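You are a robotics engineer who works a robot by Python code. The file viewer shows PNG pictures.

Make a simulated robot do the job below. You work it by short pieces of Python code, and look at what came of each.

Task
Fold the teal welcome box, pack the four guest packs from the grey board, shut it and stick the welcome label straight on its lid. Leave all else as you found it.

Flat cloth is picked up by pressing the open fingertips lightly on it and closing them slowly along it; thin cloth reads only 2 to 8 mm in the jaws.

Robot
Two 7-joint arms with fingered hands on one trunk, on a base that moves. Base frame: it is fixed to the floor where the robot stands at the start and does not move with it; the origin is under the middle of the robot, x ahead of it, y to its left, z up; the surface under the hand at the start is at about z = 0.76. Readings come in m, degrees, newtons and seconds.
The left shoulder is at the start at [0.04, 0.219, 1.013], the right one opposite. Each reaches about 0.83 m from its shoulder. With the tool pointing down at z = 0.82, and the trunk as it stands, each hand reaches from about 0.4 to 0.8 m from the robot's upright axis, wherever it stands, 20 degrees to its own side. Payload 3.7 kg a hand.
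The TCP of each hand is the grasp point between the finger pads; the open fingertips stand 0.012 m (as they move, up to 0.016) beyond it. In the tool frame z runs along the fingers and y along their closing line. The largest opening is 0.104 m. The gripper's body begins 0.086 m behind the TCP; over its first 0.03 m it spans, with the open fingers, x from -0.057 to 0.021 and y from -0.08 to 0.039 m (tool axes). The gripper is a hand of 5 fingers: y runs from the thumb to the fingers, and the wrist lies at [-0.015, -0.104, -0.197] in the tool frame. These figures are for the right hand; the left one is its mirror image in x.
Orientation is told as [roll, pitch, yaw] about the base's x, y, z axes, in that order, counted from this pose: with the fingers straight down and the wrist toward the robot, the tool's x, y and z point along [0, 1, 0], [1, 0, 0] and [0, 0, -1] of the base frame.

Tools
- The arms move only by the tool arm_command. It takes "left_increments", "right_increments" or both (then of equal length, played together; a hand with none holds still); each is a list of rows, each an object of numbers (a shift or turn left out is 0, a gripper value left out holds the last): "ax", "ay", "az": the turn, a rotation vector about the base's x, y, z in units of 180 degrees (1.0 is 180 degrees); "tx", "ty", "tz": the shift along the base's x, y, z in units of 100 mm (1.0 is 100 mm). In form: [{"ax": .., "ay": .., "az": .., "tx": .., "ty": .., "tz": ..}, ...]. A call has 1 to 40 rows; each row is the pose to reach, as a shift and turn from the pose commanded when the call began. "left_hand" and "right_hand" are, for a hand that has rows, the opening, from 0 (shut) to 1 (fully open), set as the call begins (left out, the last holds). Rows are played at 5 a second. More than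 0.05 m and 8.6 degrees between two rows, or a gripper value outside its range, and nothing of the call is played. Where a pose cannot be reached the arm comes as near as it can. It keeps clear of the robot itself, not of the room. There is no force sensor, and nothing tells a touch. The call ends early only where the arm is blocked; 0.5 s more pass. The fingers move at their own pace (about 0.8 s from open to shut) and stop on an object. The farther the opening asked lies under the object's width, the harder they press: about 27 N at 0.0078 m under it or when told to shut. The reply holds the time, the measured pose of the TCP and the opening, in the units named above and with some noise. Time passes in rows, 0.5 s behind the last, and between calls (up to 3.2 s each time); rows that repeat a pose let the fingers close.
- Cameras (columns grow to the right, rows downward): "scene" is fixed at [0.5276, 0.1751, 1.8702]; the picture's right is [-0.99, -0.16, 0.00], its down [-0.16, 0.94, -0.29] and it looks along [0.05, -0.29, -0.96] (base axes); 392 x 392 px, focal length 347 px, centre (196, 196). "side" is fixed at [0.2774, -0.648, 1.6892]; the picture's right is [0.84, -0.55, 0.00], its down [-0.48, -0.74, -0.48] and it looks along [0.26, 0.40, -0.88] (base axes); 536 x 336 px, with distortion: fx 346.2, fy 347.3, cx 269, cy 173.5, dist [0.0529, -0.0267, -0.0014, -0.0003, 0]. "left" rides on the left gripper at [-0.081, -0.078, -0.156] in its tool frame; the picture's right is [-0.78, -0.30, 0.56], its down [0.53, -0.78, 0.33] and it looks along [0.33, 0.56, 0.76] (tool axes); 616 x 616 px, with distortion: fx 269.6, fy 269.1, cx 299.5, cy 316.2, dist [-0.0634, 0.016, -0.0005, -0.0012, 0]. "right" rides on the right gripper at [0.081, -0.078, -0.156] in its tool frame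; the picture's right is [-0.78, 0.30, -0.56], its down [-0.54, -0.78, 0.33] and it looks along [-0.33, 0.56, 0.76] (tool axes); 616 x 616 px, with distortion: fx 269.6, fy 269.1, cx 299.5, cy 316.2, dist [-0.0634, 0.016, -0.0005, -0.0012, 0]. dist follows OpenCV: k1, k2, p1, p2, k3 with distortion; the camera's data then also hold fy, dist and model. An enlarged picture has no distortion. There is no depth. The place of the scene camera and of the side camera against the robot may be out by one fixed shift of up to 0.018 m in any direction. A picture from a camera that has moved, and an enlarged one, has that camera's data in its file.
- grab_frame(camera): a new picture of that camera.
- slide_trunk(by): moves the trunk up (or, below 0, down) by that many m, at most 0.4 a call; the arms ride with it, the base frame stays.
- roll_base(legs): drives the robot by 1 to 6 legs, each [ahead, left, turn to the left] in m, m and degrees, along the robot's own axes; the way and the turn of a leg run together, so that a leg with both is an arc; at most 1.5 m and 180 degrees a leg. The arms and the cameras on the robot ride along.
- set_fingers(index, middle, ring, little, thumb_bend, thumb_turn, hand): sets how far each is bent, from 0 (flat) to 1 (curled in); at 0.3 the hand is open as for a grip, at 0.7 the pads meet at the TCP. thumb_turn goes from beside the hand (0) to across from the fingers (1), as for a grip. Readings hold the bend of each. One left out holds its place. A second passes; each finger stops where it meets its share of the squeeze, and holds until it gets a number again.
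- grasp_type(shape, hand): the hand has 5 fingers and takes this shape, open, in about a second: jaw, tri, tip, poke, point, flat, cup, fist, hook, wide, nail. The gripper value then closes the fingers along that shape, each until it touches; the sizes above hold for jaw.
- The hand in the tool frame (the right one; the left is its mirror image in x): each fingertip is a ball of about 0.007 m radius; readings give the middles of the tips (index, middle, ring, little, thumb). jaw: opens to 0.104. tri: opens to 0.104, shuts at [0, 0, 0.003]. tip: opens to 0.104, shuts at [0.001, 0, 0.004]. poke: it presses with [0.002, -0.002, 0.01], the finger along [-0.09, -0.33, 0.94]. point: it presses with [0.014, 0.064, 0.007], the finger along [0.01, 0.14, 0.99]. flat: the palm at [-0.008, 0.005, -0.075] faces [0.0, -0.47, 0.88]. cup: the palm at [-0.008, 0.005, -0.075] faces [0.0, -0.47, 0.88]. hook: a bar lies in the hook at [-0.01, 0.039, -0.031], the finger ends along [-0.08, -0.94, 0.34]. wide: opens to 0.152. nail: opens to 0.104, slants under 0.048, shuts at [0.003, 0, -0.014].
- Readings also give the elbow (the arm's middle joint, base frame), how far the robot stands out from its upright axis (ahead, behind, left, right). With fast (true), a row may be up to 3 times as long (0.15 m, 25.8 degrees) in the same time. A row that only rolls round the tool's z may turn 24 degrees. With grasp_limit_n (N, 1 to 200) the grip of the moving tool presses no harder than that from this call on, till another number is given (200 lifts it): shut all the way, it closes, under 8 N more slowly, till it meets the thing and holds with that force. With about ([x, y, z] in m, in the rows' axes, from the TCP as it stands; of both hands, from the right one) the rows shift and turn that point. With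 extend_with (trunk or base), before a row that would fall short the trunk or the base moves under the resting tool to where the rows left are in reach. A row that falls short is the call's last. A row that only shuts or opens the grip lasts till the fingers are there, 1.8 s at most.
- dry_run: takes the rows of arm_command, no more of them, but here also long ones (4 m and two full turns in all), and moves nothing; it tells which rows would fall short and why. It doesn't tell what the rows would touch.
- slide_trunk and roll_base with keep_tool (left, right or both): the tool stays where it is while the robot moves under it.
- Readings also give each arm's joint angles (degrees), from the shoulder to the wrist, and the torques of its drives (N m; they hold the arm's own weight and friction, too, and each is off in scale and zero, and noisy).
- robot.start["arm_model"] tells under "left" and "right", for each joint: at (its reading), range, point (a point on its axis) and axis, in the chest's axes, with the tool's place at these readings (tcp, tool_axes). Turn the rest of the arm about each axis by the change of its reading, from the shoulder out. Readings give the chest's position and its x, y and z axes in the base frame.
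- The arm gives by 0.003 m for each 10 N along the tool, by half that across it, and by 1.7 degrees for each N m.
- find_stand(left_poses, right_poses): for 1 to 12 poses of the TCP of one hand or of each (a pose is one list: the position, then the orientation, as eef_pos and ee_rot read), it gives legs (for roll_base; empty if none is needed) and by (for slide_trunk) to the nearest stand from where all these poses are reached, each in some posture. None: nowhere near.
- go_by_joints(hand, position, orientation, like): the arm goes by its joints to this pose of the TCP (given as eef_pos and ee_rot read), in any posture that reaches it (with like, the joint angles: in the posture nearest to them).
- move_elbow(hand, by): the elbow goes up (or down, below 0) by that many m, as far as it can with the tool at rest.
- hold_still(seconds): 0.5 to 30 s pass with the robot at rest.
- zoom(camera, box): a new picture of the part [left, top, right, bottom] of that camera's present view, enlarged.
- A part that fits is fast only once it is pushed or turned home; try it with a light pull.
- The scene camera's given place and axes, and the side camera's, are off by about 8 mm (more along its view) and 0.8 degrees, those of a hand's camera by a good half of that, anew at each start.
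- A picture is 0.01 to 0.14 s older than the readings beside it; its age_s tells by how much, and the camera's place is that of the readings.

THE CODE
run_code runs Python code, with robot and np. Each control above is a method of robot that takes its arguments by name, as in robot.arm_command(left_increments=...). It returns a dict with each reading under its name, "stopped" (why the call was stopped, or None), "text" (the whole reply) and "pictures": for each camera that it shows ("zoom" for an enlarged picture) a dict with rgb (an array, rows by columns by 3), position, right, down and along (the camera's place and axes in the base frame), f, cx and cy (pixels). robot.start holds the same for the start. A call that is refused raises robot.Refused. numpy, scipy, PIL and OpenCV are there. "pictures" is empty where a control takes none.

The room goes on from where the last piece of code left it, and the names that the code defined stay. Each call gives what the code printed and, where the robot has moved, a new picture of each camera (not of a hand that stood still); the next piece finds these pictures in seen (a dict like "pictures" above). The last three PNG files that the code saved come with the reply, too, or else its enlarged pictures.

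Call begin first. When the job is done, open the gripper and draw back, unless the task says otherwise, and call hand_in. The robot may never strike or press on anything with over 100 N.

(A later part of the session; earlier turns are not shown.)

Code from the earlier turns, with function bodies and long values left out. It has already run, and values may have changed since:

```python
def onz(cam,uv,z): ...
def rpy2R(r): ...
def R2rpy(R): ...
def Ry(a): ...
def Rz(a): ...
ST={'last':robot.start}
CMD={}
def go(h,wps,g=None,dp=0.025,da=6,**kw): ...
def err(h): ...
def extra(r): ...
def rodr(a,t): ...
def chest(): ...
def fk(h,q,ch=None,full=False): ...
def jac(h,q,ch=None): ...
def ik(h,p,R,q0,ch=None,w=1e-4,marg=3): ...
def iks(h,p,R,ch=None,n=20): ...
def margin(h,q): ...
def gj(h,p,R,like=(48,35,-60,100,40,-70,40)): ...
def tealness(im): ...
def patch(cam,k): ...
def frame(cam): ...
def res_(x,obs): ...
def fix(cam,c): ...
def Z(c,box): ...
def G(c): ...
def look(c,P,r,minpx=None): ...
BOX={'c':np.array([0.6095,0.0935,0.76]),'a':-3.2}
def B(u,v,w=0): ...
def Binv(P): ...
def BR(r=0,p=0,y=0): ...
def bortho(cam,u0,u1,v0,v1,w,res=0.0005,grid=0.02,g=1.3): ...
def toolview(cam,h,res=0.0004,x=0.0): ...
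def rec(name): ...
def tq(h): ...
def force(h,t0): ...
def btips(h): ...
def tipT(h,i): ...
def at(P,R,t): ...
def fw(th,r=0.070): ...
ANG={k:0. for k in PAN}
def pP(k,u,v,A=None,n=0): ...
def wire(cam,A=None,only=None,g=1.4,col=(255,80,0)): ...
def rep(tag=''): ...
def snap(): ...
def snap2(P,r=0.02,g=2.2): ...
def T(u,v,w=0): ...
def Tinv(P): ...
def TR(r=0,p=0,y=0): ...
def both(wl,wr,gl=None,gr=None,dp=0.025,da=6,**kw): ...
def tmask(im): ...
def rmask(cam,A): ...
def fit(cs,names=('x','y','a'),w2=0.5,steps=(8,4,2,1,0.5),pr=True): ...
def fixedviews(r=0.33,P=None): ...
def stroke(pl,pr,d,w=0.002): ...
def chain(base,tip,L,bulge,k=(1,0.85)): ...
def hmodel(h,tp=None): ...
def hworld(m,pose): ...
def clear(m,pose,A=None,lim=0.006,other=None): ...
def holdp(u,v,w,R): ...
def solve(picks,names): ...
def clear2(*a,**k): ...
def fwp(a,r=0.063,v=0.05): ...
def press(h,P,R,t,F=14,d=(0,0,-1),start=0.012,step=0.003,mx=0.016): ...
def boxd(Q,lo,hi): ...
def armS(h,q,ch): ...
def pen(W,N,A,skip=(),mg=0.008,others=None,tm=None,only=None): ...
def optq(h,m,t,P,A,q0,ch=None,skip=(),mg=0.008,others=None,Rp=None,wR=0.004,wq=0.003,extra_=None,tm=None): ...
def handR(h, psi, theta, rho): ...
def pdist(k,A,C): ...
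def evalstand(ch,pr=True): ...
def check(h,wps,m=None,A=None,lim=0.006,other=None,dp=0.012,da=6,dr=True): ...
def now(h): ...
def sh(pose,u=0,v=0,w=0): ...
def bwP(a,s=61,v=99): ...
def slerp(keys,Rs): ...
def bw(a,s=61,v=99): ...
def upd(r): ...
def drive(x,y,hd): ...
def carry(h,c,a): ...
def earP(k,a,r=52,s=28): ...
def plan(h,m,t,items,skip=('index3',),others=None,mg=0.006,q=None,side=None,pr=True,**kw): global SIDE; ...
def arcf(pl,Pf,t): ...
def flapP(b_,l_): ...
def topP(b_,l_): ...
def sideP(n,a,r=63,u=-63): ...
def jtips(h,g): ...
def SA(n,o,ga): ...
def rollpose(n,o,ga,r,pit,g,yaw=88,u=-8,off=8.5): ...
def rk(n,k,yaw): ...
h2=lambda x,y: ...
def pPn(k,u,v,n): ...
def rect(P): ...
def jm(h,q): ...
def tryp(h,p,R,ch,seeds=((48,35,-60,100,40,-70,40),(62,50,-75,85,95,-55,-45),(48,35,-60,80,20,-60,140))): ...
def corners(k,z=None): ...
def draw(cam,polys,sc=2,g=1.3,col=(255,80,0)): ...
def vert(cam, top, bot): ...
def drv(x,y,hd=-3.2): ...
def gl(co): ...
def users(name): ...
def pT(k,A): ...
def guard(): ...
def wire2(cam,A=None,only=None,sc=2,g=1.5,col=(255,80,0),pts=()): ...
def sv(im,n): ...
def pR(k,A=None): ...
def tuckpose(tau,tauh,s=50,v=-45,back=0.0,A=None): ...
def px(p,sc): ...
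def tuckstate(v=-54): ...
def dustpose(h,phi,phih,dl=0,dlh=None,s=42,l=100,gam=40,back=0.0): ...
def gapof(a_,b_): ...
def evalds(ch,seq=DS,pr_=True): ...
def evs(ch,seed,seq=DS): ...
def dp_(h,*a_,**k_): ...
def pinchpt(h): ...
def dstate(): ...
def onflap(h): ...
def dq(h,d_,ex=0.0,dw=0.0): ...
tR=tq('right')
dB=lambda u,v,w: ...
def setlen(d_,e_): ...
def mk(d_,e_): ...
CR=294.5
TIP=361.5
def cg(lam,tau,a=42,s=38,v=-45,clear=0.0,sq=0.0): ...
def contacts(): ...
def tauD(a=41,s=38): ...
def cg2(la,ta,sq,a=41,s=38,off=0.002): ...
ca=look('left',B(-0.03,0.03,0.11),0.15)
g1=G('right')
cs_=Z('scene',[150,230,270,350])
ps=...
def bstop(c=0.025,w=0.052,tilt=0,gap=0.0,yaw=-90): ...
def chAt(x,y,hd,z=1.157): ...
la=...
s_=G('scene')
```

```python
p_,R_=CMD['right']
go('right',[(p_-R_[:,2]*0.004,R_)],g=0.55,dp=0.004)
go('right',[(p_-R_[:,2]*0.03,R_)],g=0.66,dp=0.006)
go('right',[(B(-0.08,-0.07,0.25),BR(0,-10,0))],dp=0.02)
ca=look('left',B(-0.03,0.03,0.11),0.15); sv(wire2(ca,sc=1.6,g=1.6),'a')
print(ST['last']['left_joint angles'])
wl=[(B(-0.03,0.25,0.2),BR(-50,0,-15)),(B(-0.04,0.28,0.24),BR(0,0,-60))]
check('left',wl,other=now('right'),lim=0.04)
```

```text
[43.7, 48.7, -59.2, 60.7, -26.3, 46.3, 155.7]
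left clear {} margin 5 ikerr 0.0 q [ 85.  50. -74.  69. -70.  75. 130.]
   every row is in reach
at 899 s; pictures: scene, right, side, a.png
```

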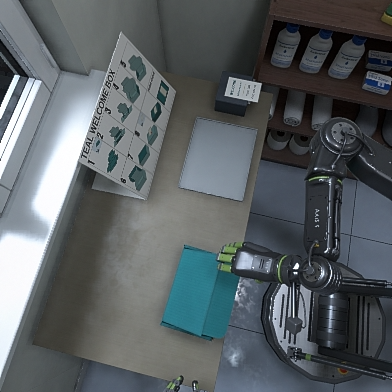

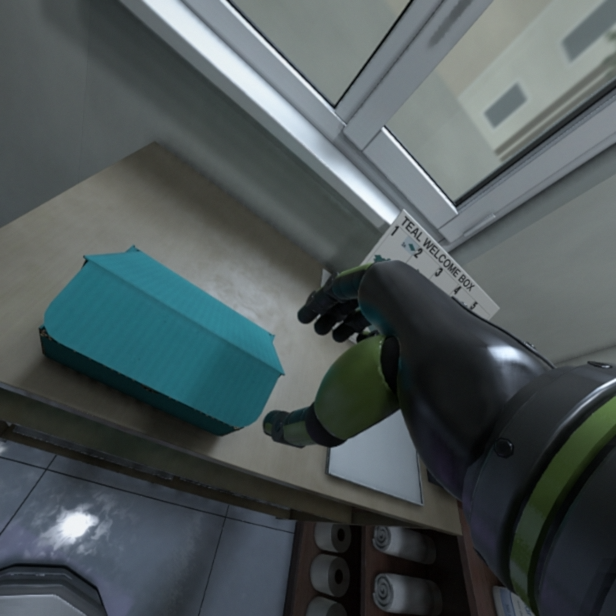

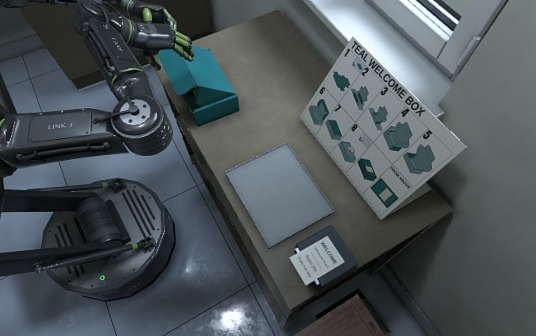

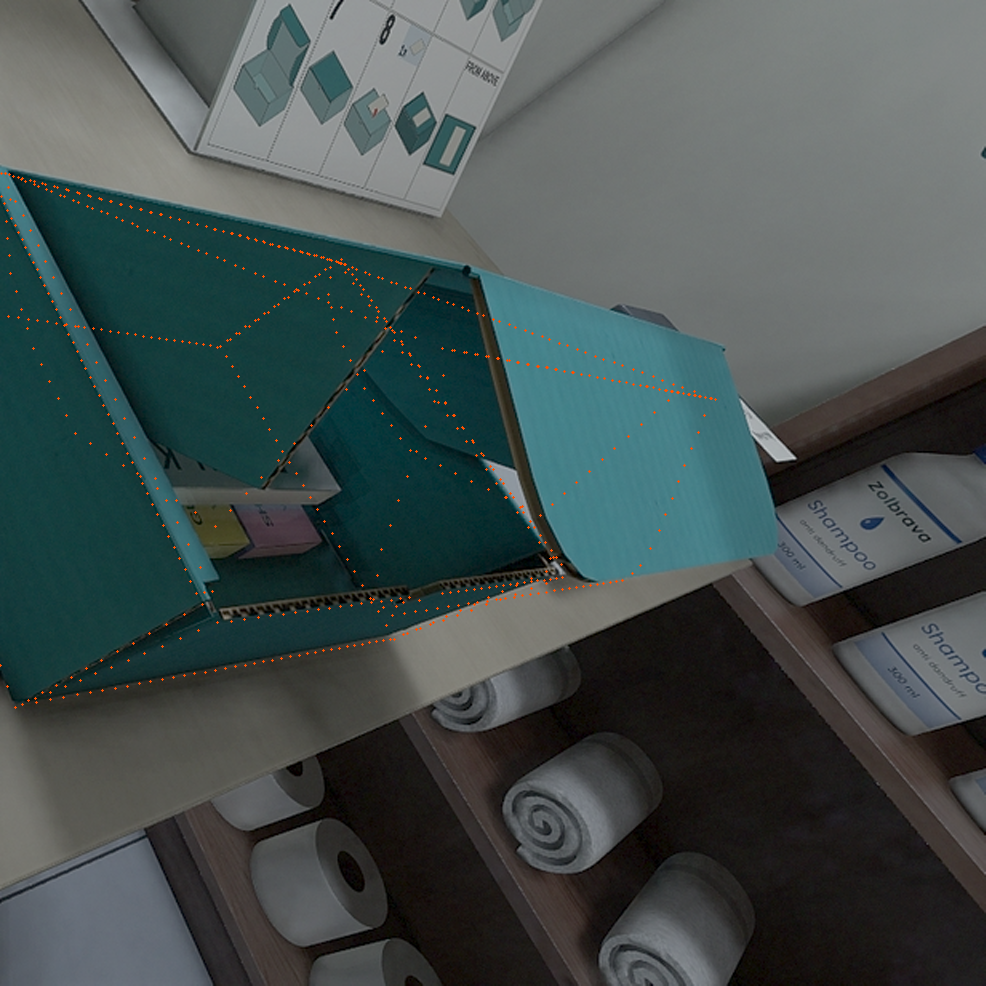

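```python
go('left',wl,g=1.0)
drv(0.0,0.15,-15)
print(ST['last']['left_joint angles'],ST['last']['right_joint angles'],Binv(CMD['left'][0]),Binv(CMD['right'][0]))
ANG['lid']=49; ANG['tuck']=60
wl=[(B(0.10,0.14,0.22),BR(0,0,-89))]; wr=[(B(-0.06,-0.03,0.24),BR(0,-10,0))]
check('left',wl,other=now('right'),lim=0.04); check('right',wr,other=now('left'),lim=0.04)
both(wl,wr)
print(ST['last']['left_joint angles'],ST['last']['right_joint angles'])
g1=look('right',B(-0.02,0,0.08),0.16); ca=look('left',B(0.02,0.03,0.08),0.16); cc_=look('side',B(0.0,-0.02,0.1),0.16)
sv(wire2(g1,sc=1.8),'a'); sv(wire2(ca,sc=1.8),'b'); sv(wire2(cc_,sc=2),'c')
```

```text
[] [0.0015, 0.1505, -14.7] [0.0062, 0.1488, 1.1641]
[85.1, 50.4, -74.3, 69.6, -69.3, 75.2, 130.2] [90.1, 28.8, -85.4, 118.7, 45.0, -98.0, 91.5] [0.074  0.1457 0.2409] [-0.0534 -0.1821  0.2509]
left clear {} margin 30 ikerr 0.0 q [ 85.  38. -74.  48. -67.  85. 108.]
   every row is in reach
right clear {} margin 18 ikerr 0.0 q [ 89.   8. -87. 108.  43. -93.  89.]
   every row is in reach
[84.8, 39.0, -73.8, 48.7, -66.6, 85.1, 108.2] [87.7, 7.4, -85.6, 107.9, 41.9, -94.7, 88.0]
at 909 s; pictures: scene, right, left, side, a.png, b.png, c.png
```

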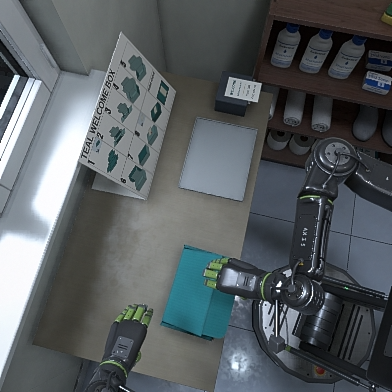

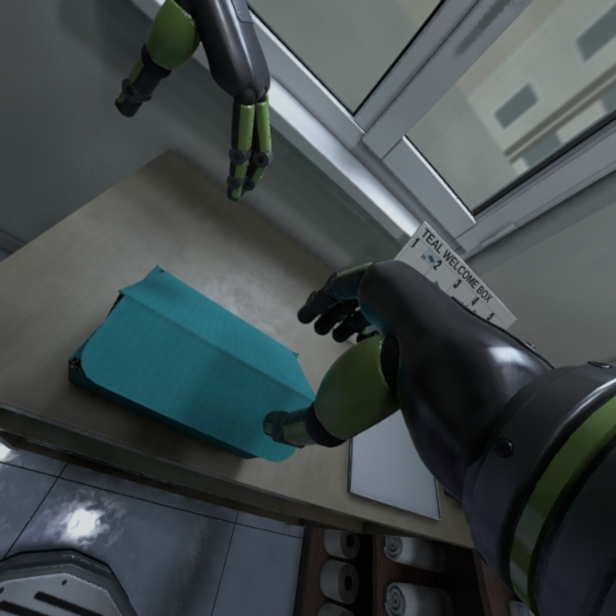

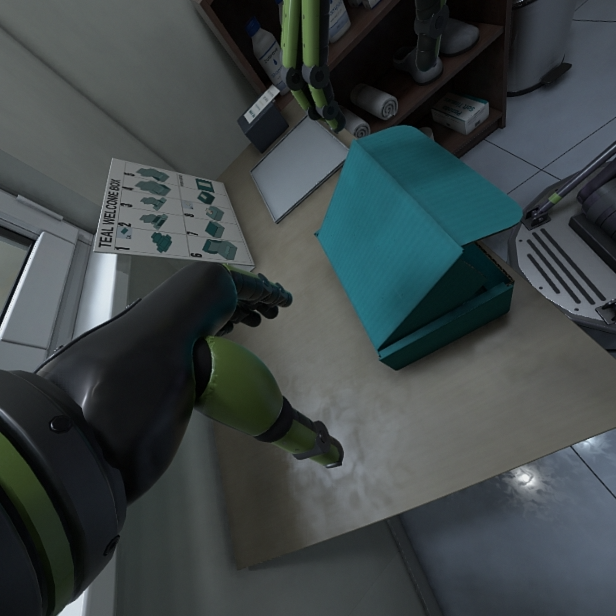

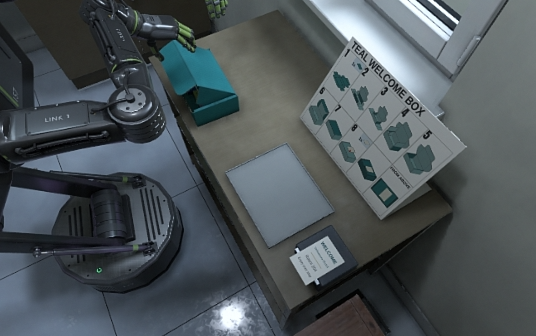

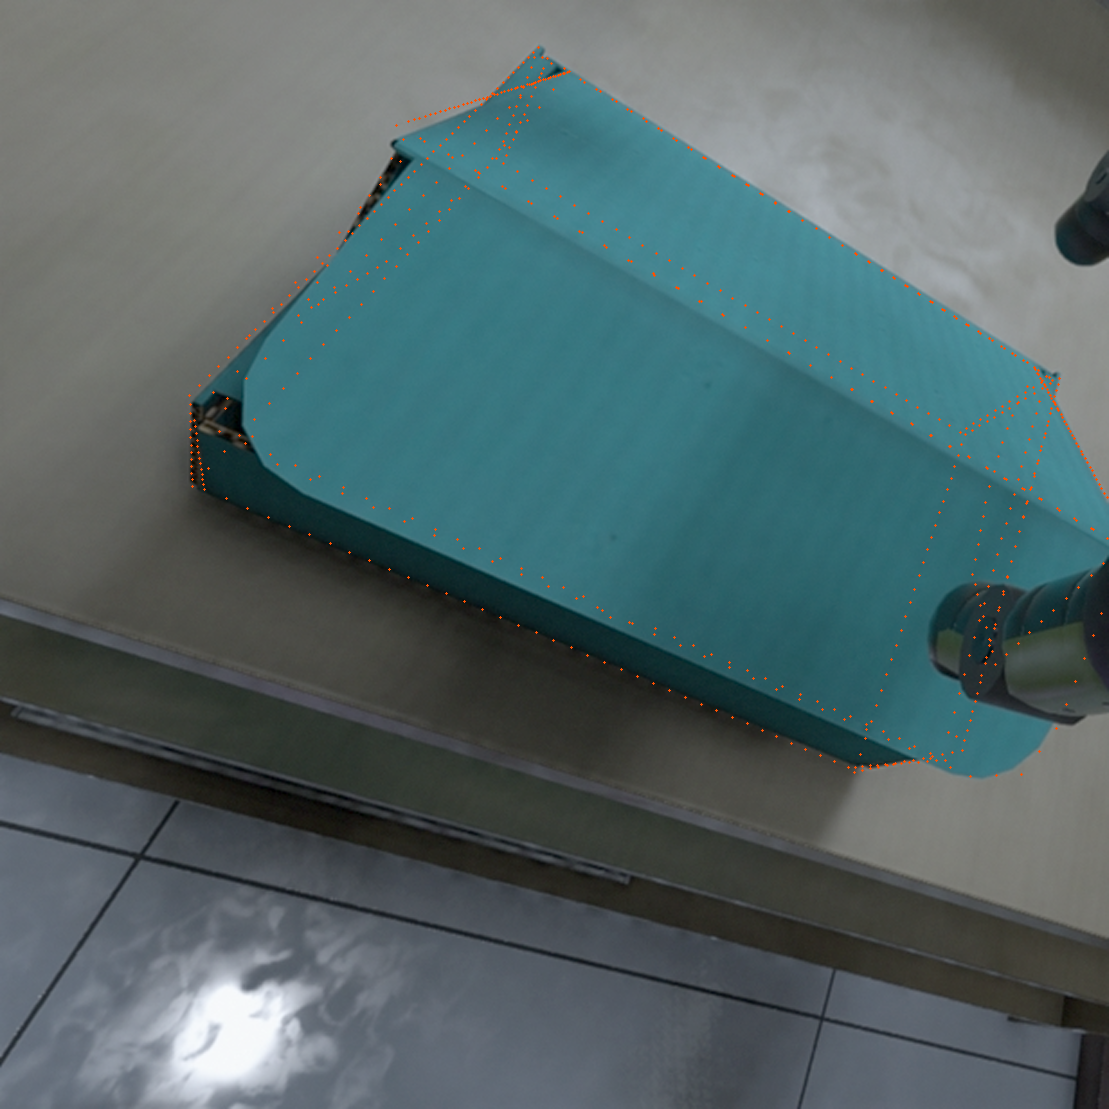

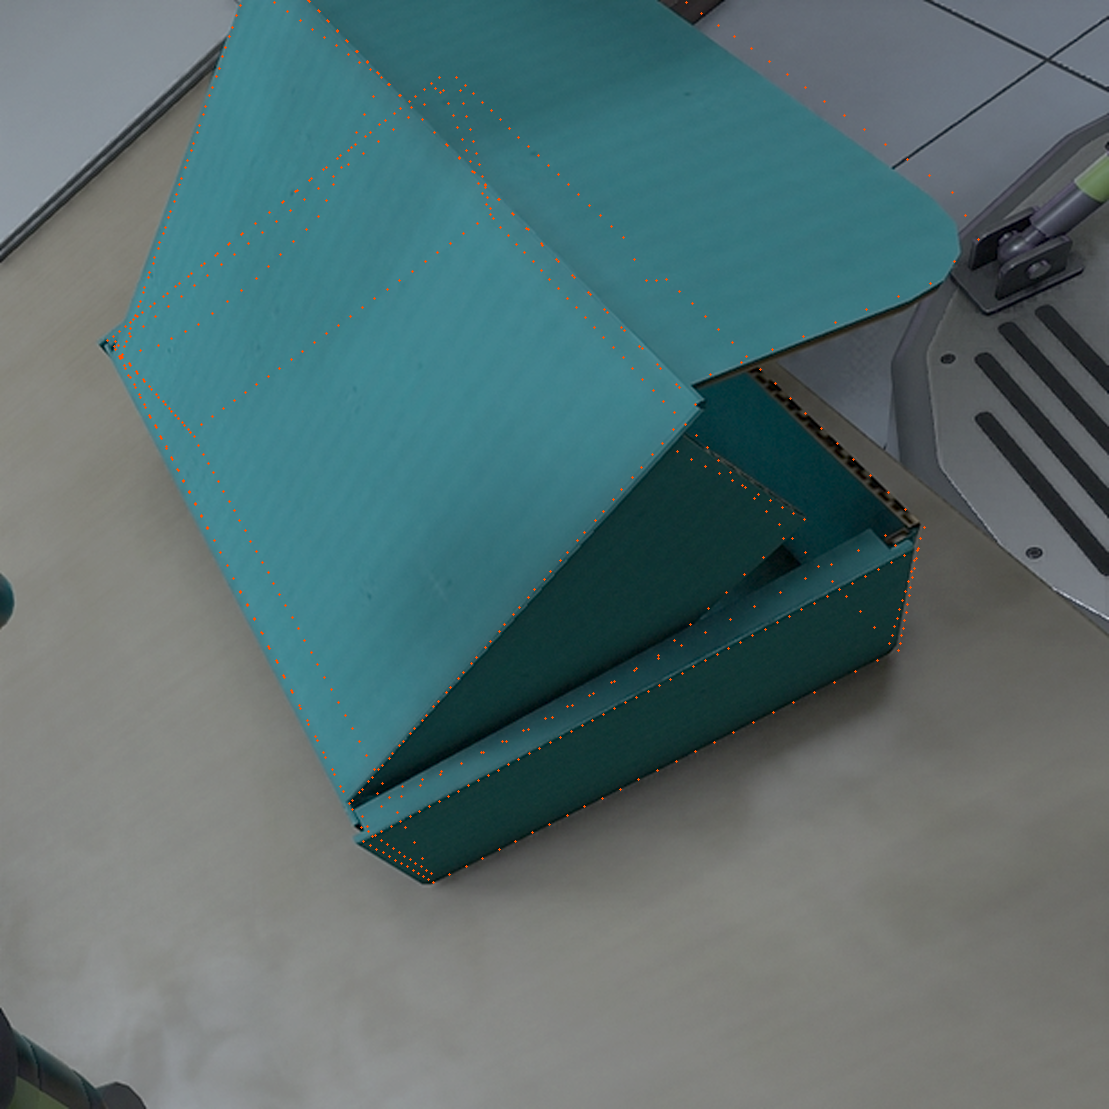

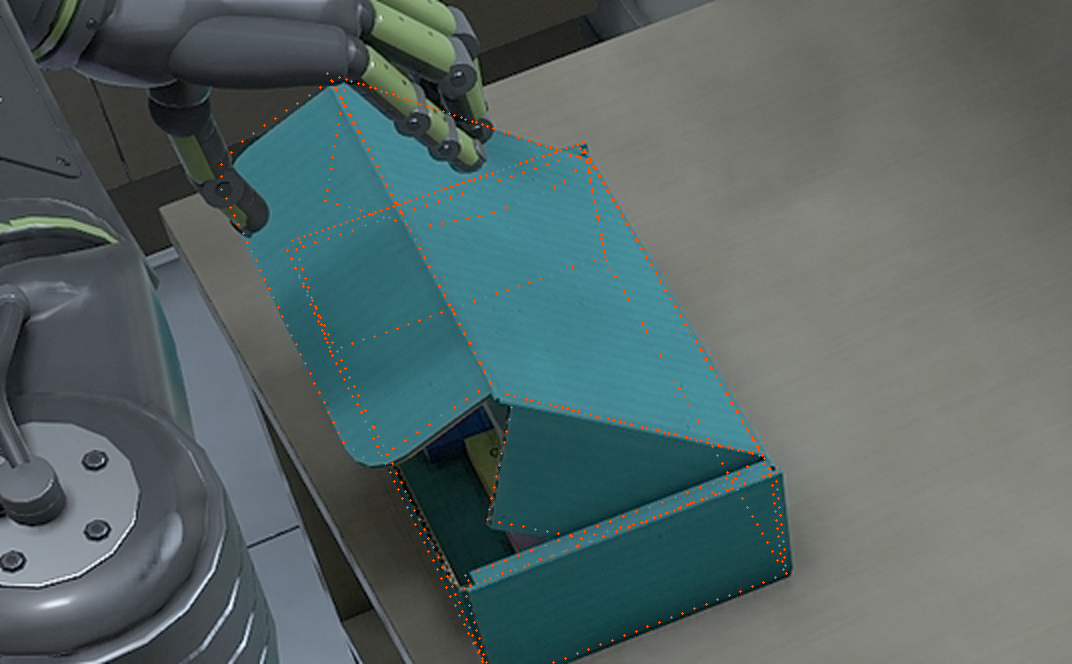

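```python
ps=[(g1,'lid',(CR,105),px((394,145),1.8)),(g1,'back',(147.5,113),px((542,51),1.8)),(g1,'front',(-147.5,113),px((200,425),1.8)),(g1,'oL',(-75,116),px((196,489),1.8)),(g1,'oR',(-75,-116),px((858,767),1.8)),(g1,'back',(147.5,-113),px((1056,374),1.8)),(g1,'tuck',(TIP,82),px((300,492),1.8)),
(ca,'lid',(CR,105),px((702,404),1.8)),(ca,'back',(147.5,-113),px((101,345),1.8)),(ca,'back',(147.5,113),px((357,828),1.8)),(ca,'front',(-147.5,113),px((917,527),1.8)),(ca,'oL',(75,116),px((428,884),1.8)),(ca,'tuck',(TIP,82),px((950,215),1.8)),
(cc_,'lid',(CR,-105),px((494,399),2)),(cc_,'lid',(CR,105),px((335,86),2)),(cc_,'oR',(75,-116),px((791,574),2)),(cc_,'oR',(-73,-190),px((470,589),2))]
solve(ps,['x','y','a','back','lid','front','tuck'])
BS,inf_=bstop(c=0.025,w=0.055,yaw=-89,gap=0.0025); print(inf_)
wl=[sh(BS,0.018,0.02,0.11),sh(BS,0.015,0,0.05),sh(BS,0.012,0,0),BS]
check('left',wl,other=now('right'),lim=0.02)
go('left',wl[:3],dp=0.02); tL=tq('left'); go('left',wl[3:],dp=0.004)
print(err('left'),force('left',tL),ST['last']['left_joint angles'])
ca=look('left',B(0.075,0.03,0.07),0.10); cs_=Z('scene',[140,230,260,350])
sv(wire2(ca,sc=1.6),'a'); sv(wire2(cs_,sc=2.5),'b')
```

```text
box in T [-78.4  37.9   0. ] rot -3.1 {'back': 89.7, 'lid': 52.2, 'front': 85.9, 'tuck': 61.3} res mm [0.2 4.1 0.8 1.  0.8 1.7 4.1 0.4 3.3 0.7 1.  1.6 1.1 1.3 4.  0.7 1.3]
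('index2', np.float64(2.5), 'thumb2', np.float64(3.1), np.float64(93.6))
left clear {'back': ('index2', 2.1, '22/22'), 'lid': ('index2', 2.5, '22/22'), 'sL': ('thumb2', 19.4, '22/22'), 'iL': ('thumb2', 18.6, '22/22'), 'dL': ('thumb2', 14.8, '22/22')} margin 31 ikerr 0.0 q [ 70.  24. -77.  43. -70.  66. 106.]
   every row is in reach
(array([-1.2023,  0.9898, -0.    ]), array([-0.0093, -0.0996, -0.1031])) [-0.4125  0.6287  0.9187] [70.2, 25.1, -76.4, 43.5, -70.1, 66.1, 106.1]
at 914 s; pictures: scene, left, side, a.png, b.png
```

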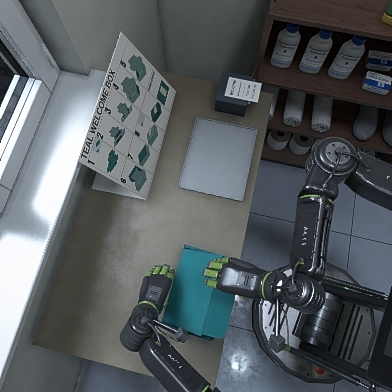

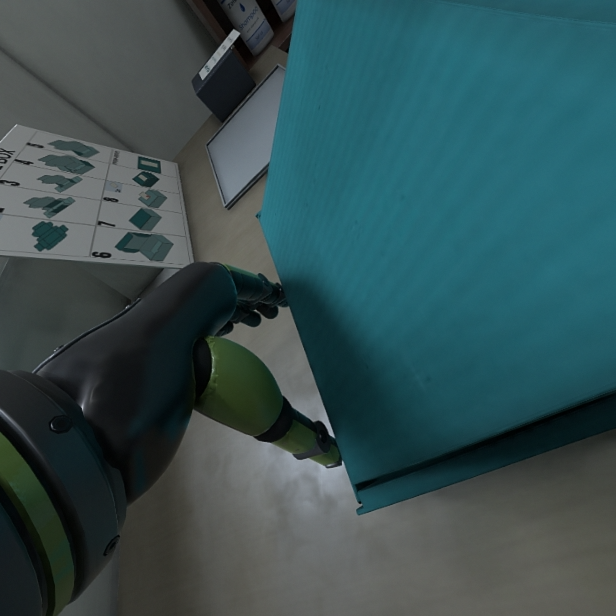

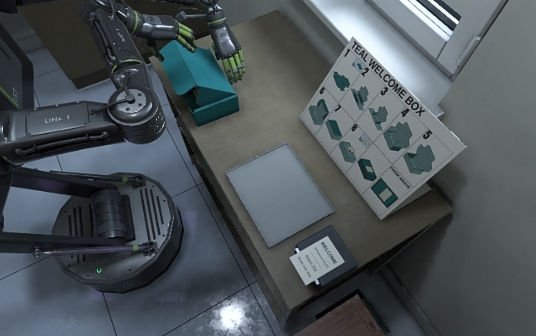

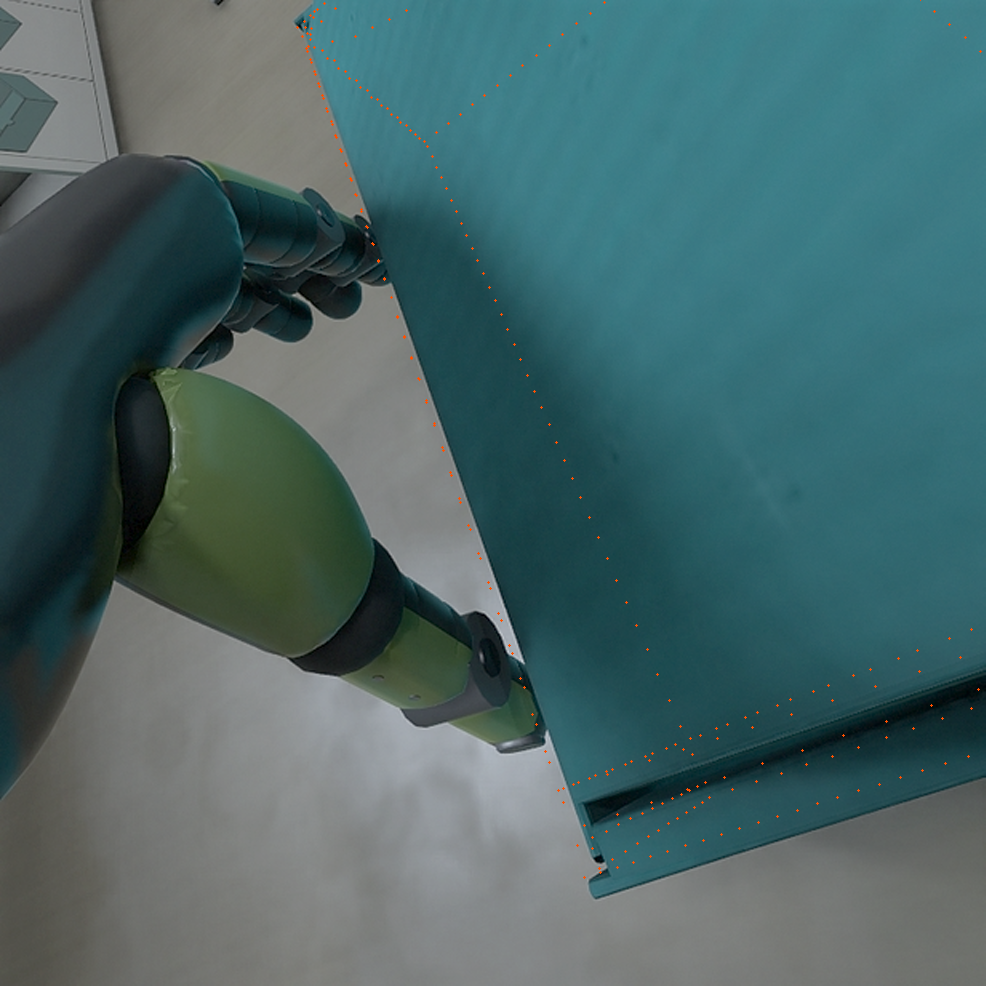

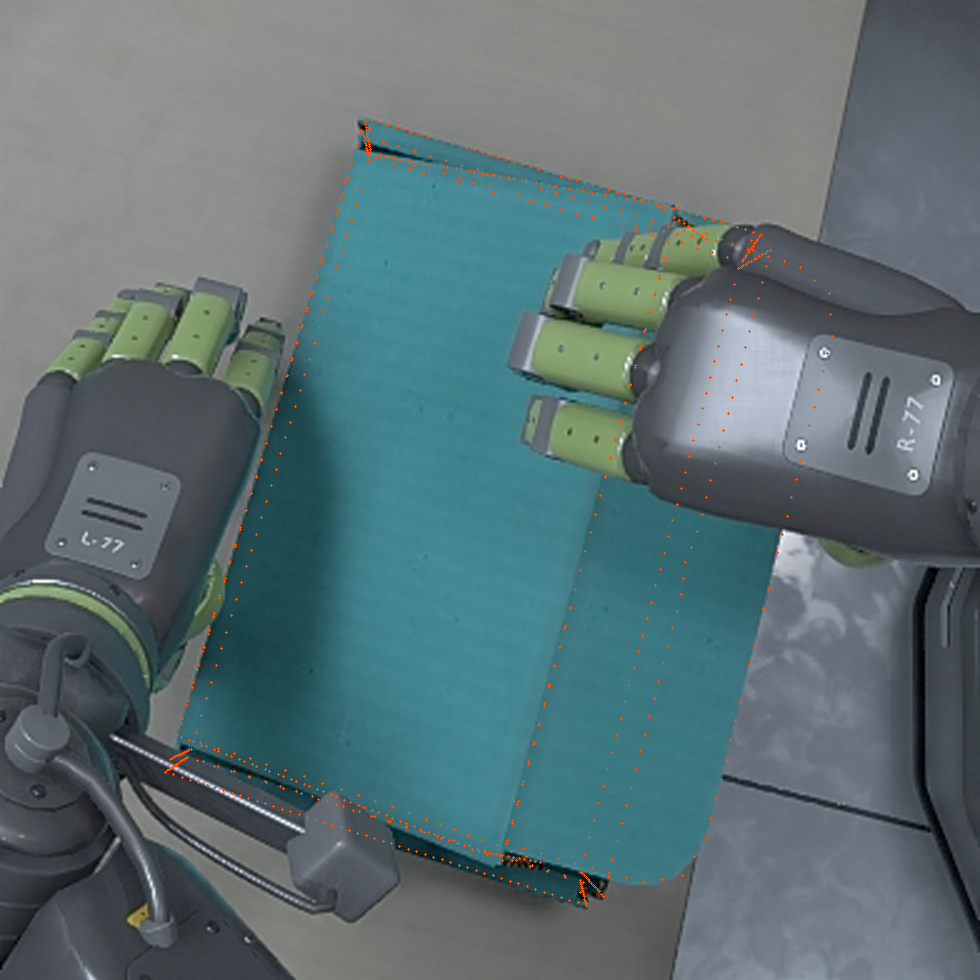

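```python
go('left',[sh(BS,-0.003,0,0)],dp=0.003); tL=tq('left')
from scipy.optimize import brentq
GQ=0.47
def cg3(la,ta,s=42,v=0,clear=0.0):
    a_=brentq(lambda a_: cg(la,ta,a_,s,v,clear)[1]-GQ,3,70)
    return cg(la,ta,a_,s,v,clear)[0],a_
for la,ta in ((142,62),(144,75),(146,90),(148,100),(150,107),(156,107),(161,104)):
    (p_,R_),a_=cg3(la,ta); W_,N_=hworld(hmodel('right',jtips('right',GQ)),(p_,R_)); A_={**ANG,'lid':la-ANG['back'],'tuck':ta}
    print(la,ta,'a %.1f'%a_,np.round(R2rpy(R_)),'gapL %.0f'%(gapof(W_,now('left'))*1000),'front %.0f'%((pdist('front',A_,W_[:,:3])-W_[:,3]).min()*1000),'tip',np.round(Binv(pP('tuck',TIP,0,A_))[[0,2]]*1000,1))
(p_,R_),_=cg3(142,61)
wr=[(p_-R_[:,2]*0.04,R_),(p_-R_[:,2]*0.005,R_)]
check('right',wr,hmodel('right',jtips('right',GQ)),other=now('left'),lim=0.02)
go('right',wr[:1],g=GQ); go('right',wr[1:],dp=0.008); tR=tq('right')
print(contacts(),err('right'))
go('right',[cg3(*x_)[0] for x_ in ((142,62),(144,75),(145,85),(146,94))],dp=0.004,da=3)
ANG['lid']=146-ANG['back']; ANG['tuck']=94
print(contacts(),np.round(err('right')[0],1),np.round(force('right',tR),1),np.round(force('left',tL),1),ST['last']['right_fingertips'])
g1=G('right'); cc_=look('side',B(-0.02,-0.04,0.1),0.14); ca=G('left')
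sv(wire2(g1,sc=2),'a'); sv(wire2(cc_,sc=2),'b')
```

```text
142 62 a 20.6 [ 0. -3. -6.] gapL 64 front 74 tip [-102.2  137.3]
144 75 a 23.7 [ -0. -12.  -6.] gapL 66 front 60 tip [-96.2 118.2]
146 90 a 30.1 [ -0. -19.  -6.] gapL 70 front 46 tip [-84.5 100.7]
148 100 a 36.5 [ -0. -22.  -6.] gapL 71 front 36 tip [-74.9  89.8]
150 107 a 42.1 [  0. -23.  -6.] gapL 68 front 30 tip [-67.5  82.2]
156 107 a 42.1 [  0. -29.  -6.] gapL 75 front 15 tip [-67.6  67.3]
161 104 a 39.6 [ -0. -35.  -6.] gapL 83 front 5 tip [-70.   55.1]
right clear {'lid': ('index3', 2.4, '8/8'), 'tuck': ('thumb3', 4.5, '8/8')} margin 21 ikerr 0.0 q [ 81.   2. -90.  97.  42. -88.  86.]
   every row is in reach
[(np.float64(-17.3), 7, np.float64(-10.5)), (np.float64(-16.5), -9, np.float64(-10.9)), (np.float64(41.8), 1, np.float64(-12.9))] (array([-0.0054,  1.6988, -0.6298]), array([-0.108 , -0.0665, -0.2075]))
[(np.float64(-32.3), 6, np.float64(-10.1)), (np.float64(-31.2), -10, np.float64(-8.4)), (np.float64(41.5), 1, np.float64(-10.0))] [0.1 0.6 1.1] [-2.5 -0.2  3.8] [ 1.3  0.5 -0. ] [[0.0055, 0.0326, 0.0031], [-0.011, 0.0307, 0.0032], [-0.0284, 0.0329, -0.0002], [-0.0435, 0.0337, -0.0122], [0.0002, -0.0327, 0.0031]]
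at 920 s; pictures: scene, right, left, side, a.png, b.png
```

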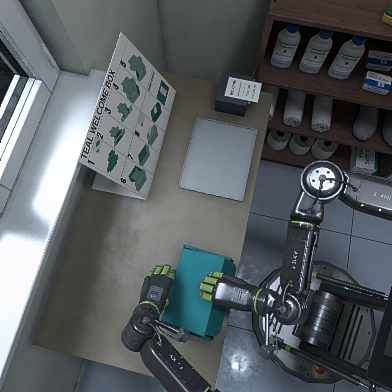

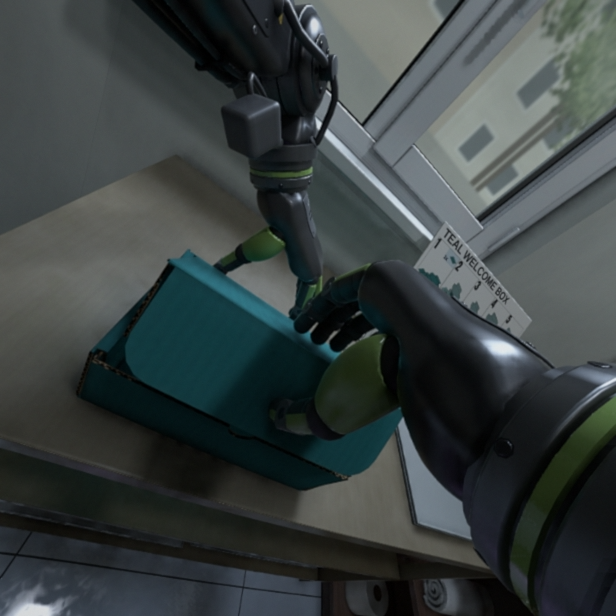

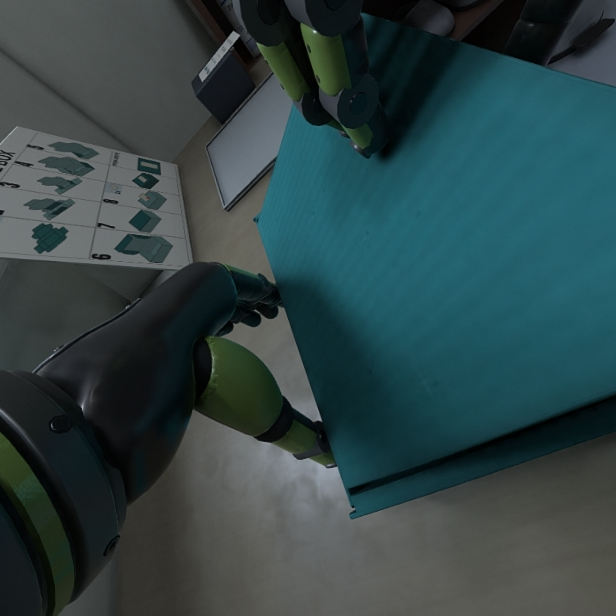

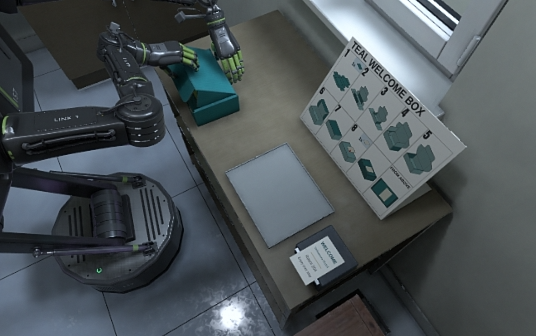

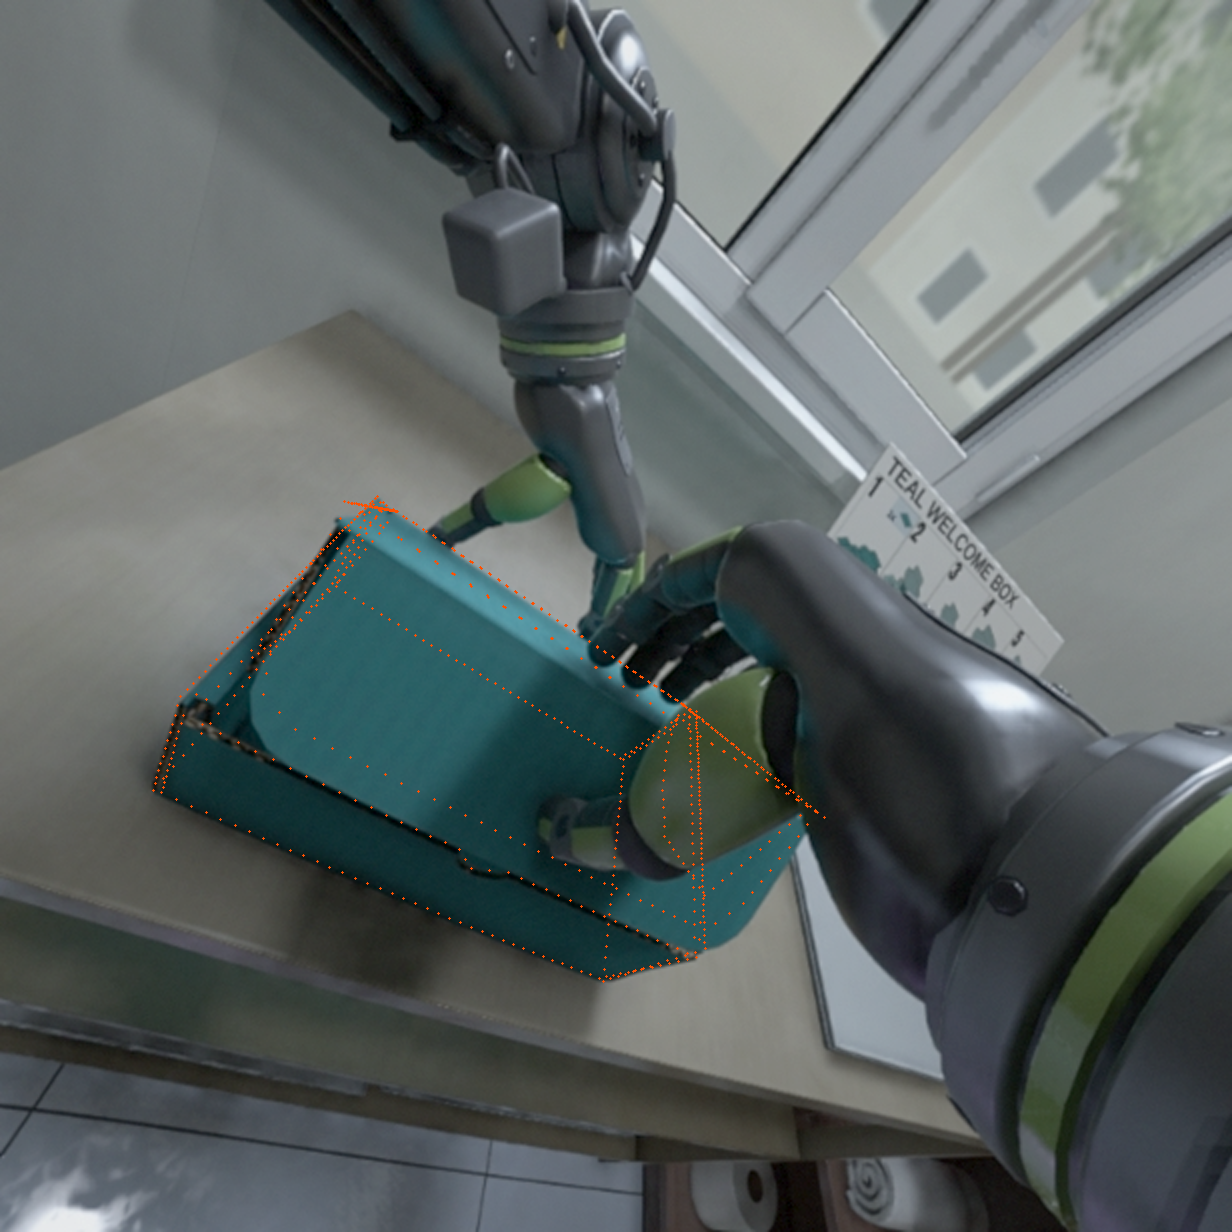

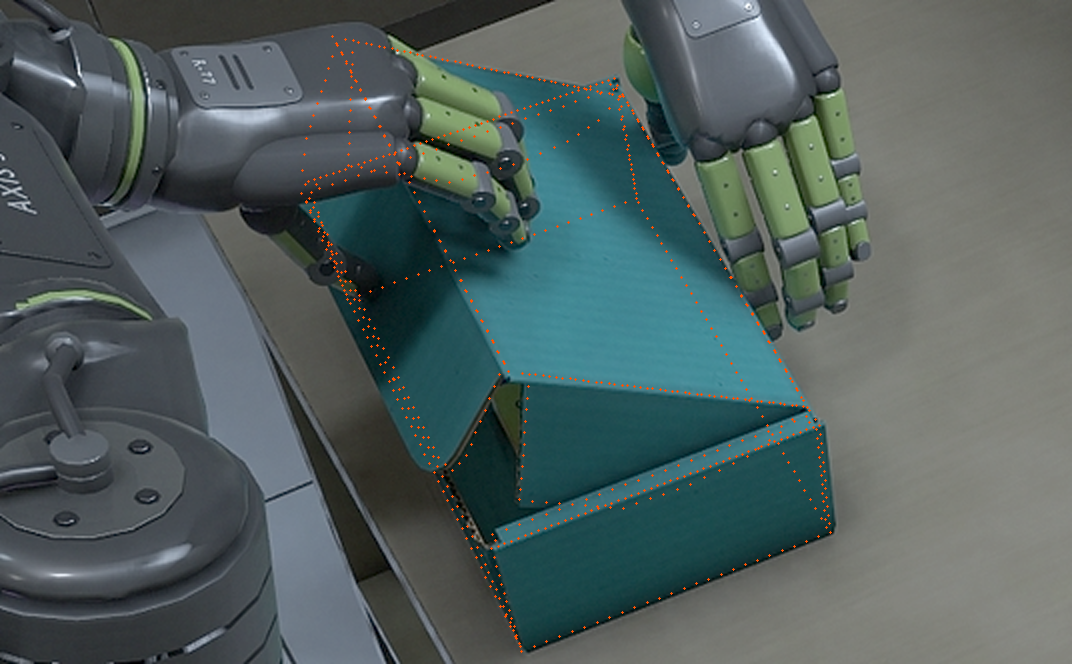

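```python
ps=[(g1,'lid',(CR,105),px((337,521),2)),(g1,'tuck',(TIP,82),px((275,755),2)),(g1,'tuck',(TIP,-82),px((700,952),2)),(g1,'front',(-147.5,113),px((188,717),2)),(g1,'oL',(-75,116),px((157,791),2)),(g1,'oR',(-75,-116),px((605,979),2)),(g1,'back',(147.5,113),px((378,500),2)),
(cc_,'lid',(CR,-105),px((506,381),2)),(cc_,'tuck',(TIP,-82),px((420,462),2)),(cc_,'oR',(75,-116),px((835,531),2)),(cc_,'front',(-147.5,-113),px((483,541),2)),(cc_,'lid',(147.5,-105),px((808,408),2))]
solve(ps,['x','y','a','back','lid','front','tuck'])
def rep2(): print('lam %.1f tau %.1f'%(ANG['back']+ANG['lid'],ANG['tuck']),[tuple(float(z_) for z_ in c_) for c_ in contacts()],'tip',np.round(Binv(pP('tuck',TIP,0))*1000,1),'wall',np.round(Binv(pP('front',-147.5,50))*1000,1))
rep2()
sv(wire2(g1,sc=2),'a'); sv(wire2(cc_,sc=2),'b')
```

```text
box in T [-77.5  37.2   0. ] rot -2.6 {'back': 91.0, 'lid': 56.4, 'front': 86.2, 'tuck': 82.5} res mm [1.1 1.9 2.2 0.3 0.5 0.8 2.7 0.4 4.  0.8 2.4 0.8]
lam 147.5 tau 82.5 [(-33.2, 7.0, -13.4), (-32.0, -10.0, -11.7), (38.4, 2.0, -2.5)] tip [-93.8  -0.  101.8] wall [-79.3  50.   73.8]
at 920 s; pictures: a.png, b.png
```

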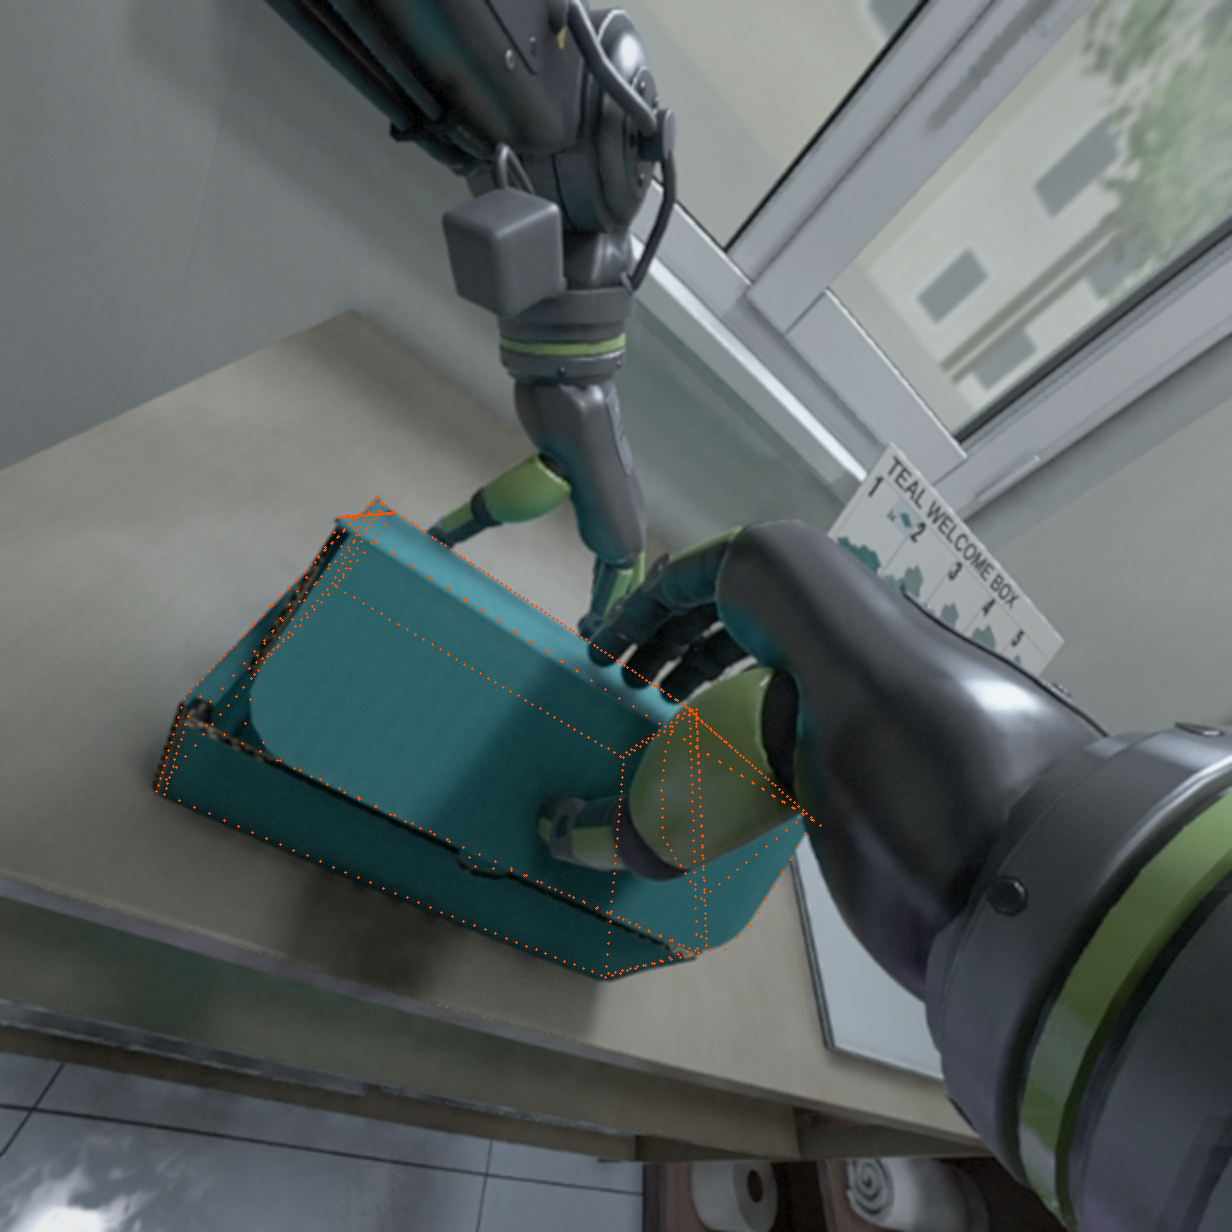

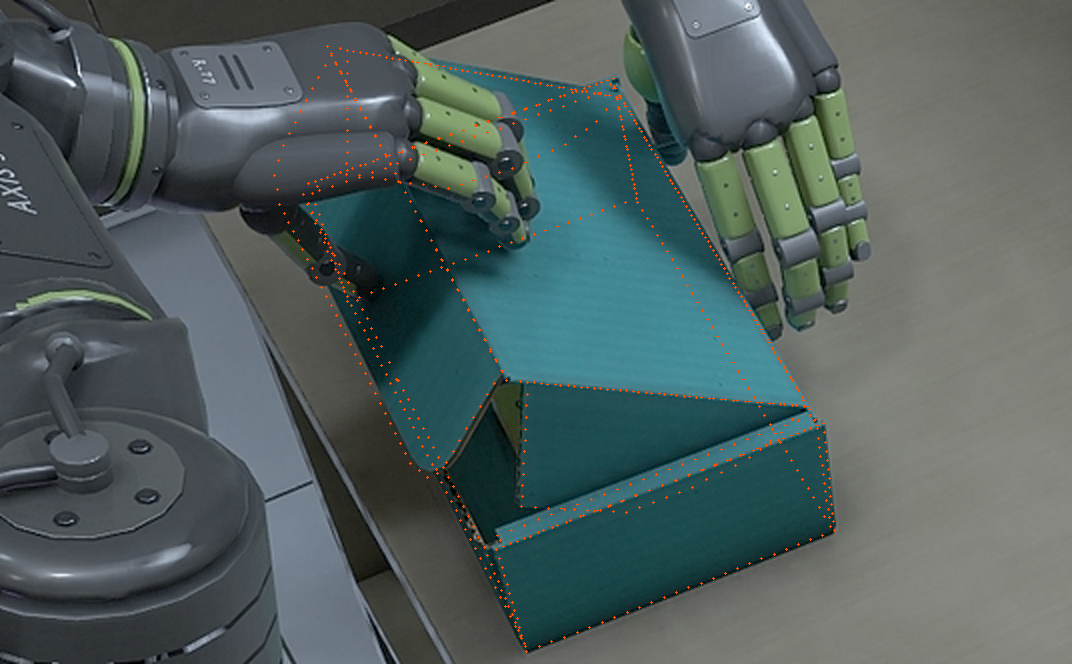

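```python
ANG['back']=90; ANG['lid']=57.5
go('right',[cg3(*x_,s=41)[0] for x_ in ((147,100),(147.5,106),(148.5,111))],dp=0.003,da=3)
ANG['lid']=149-ANG['back']; ANG['tuck']=103
rep2(); print(np.round(err('right')[0],1),np.round(force('right',tR),1),np.round(force('left',tL),1),ST['last']['right_fingertips'])
g1=G('right'); cc_=look('side',B(-0.03,-0.06,0.09),0.10); cs_=Z('scene',[140,230,260,350])
sv(wire2(g1,sc=2),'a'); sv(wire2(cc_,sc=2),'b'); sv(wire2(cs_,sc=2.5),'c')
```

```text
lam 149.0 tau 103.0 [(-44.8, 7.0, -8.4), (-43.7, -10.0, -6.8), (41.8, 1.0, -6.2)] tip [-72.2   0.   86. ] wall [-79.3  50.   73.8]
[-2.6  1.3 -0.3] [-2.6  0.   4. ] [ 3.2 -1.7 -0.8] [[0.0055, 0.0326, 0.0031], [-0.011, 0.0307, 0.0032], [-0.0284, 0.0329, -0.0002], [-0.0435, 0.0337, -0.0122], [0.0002, -0.0327, 0.0031]]
at 921 s; pictures: scene, right, side, a.png, b.png, c.png
```

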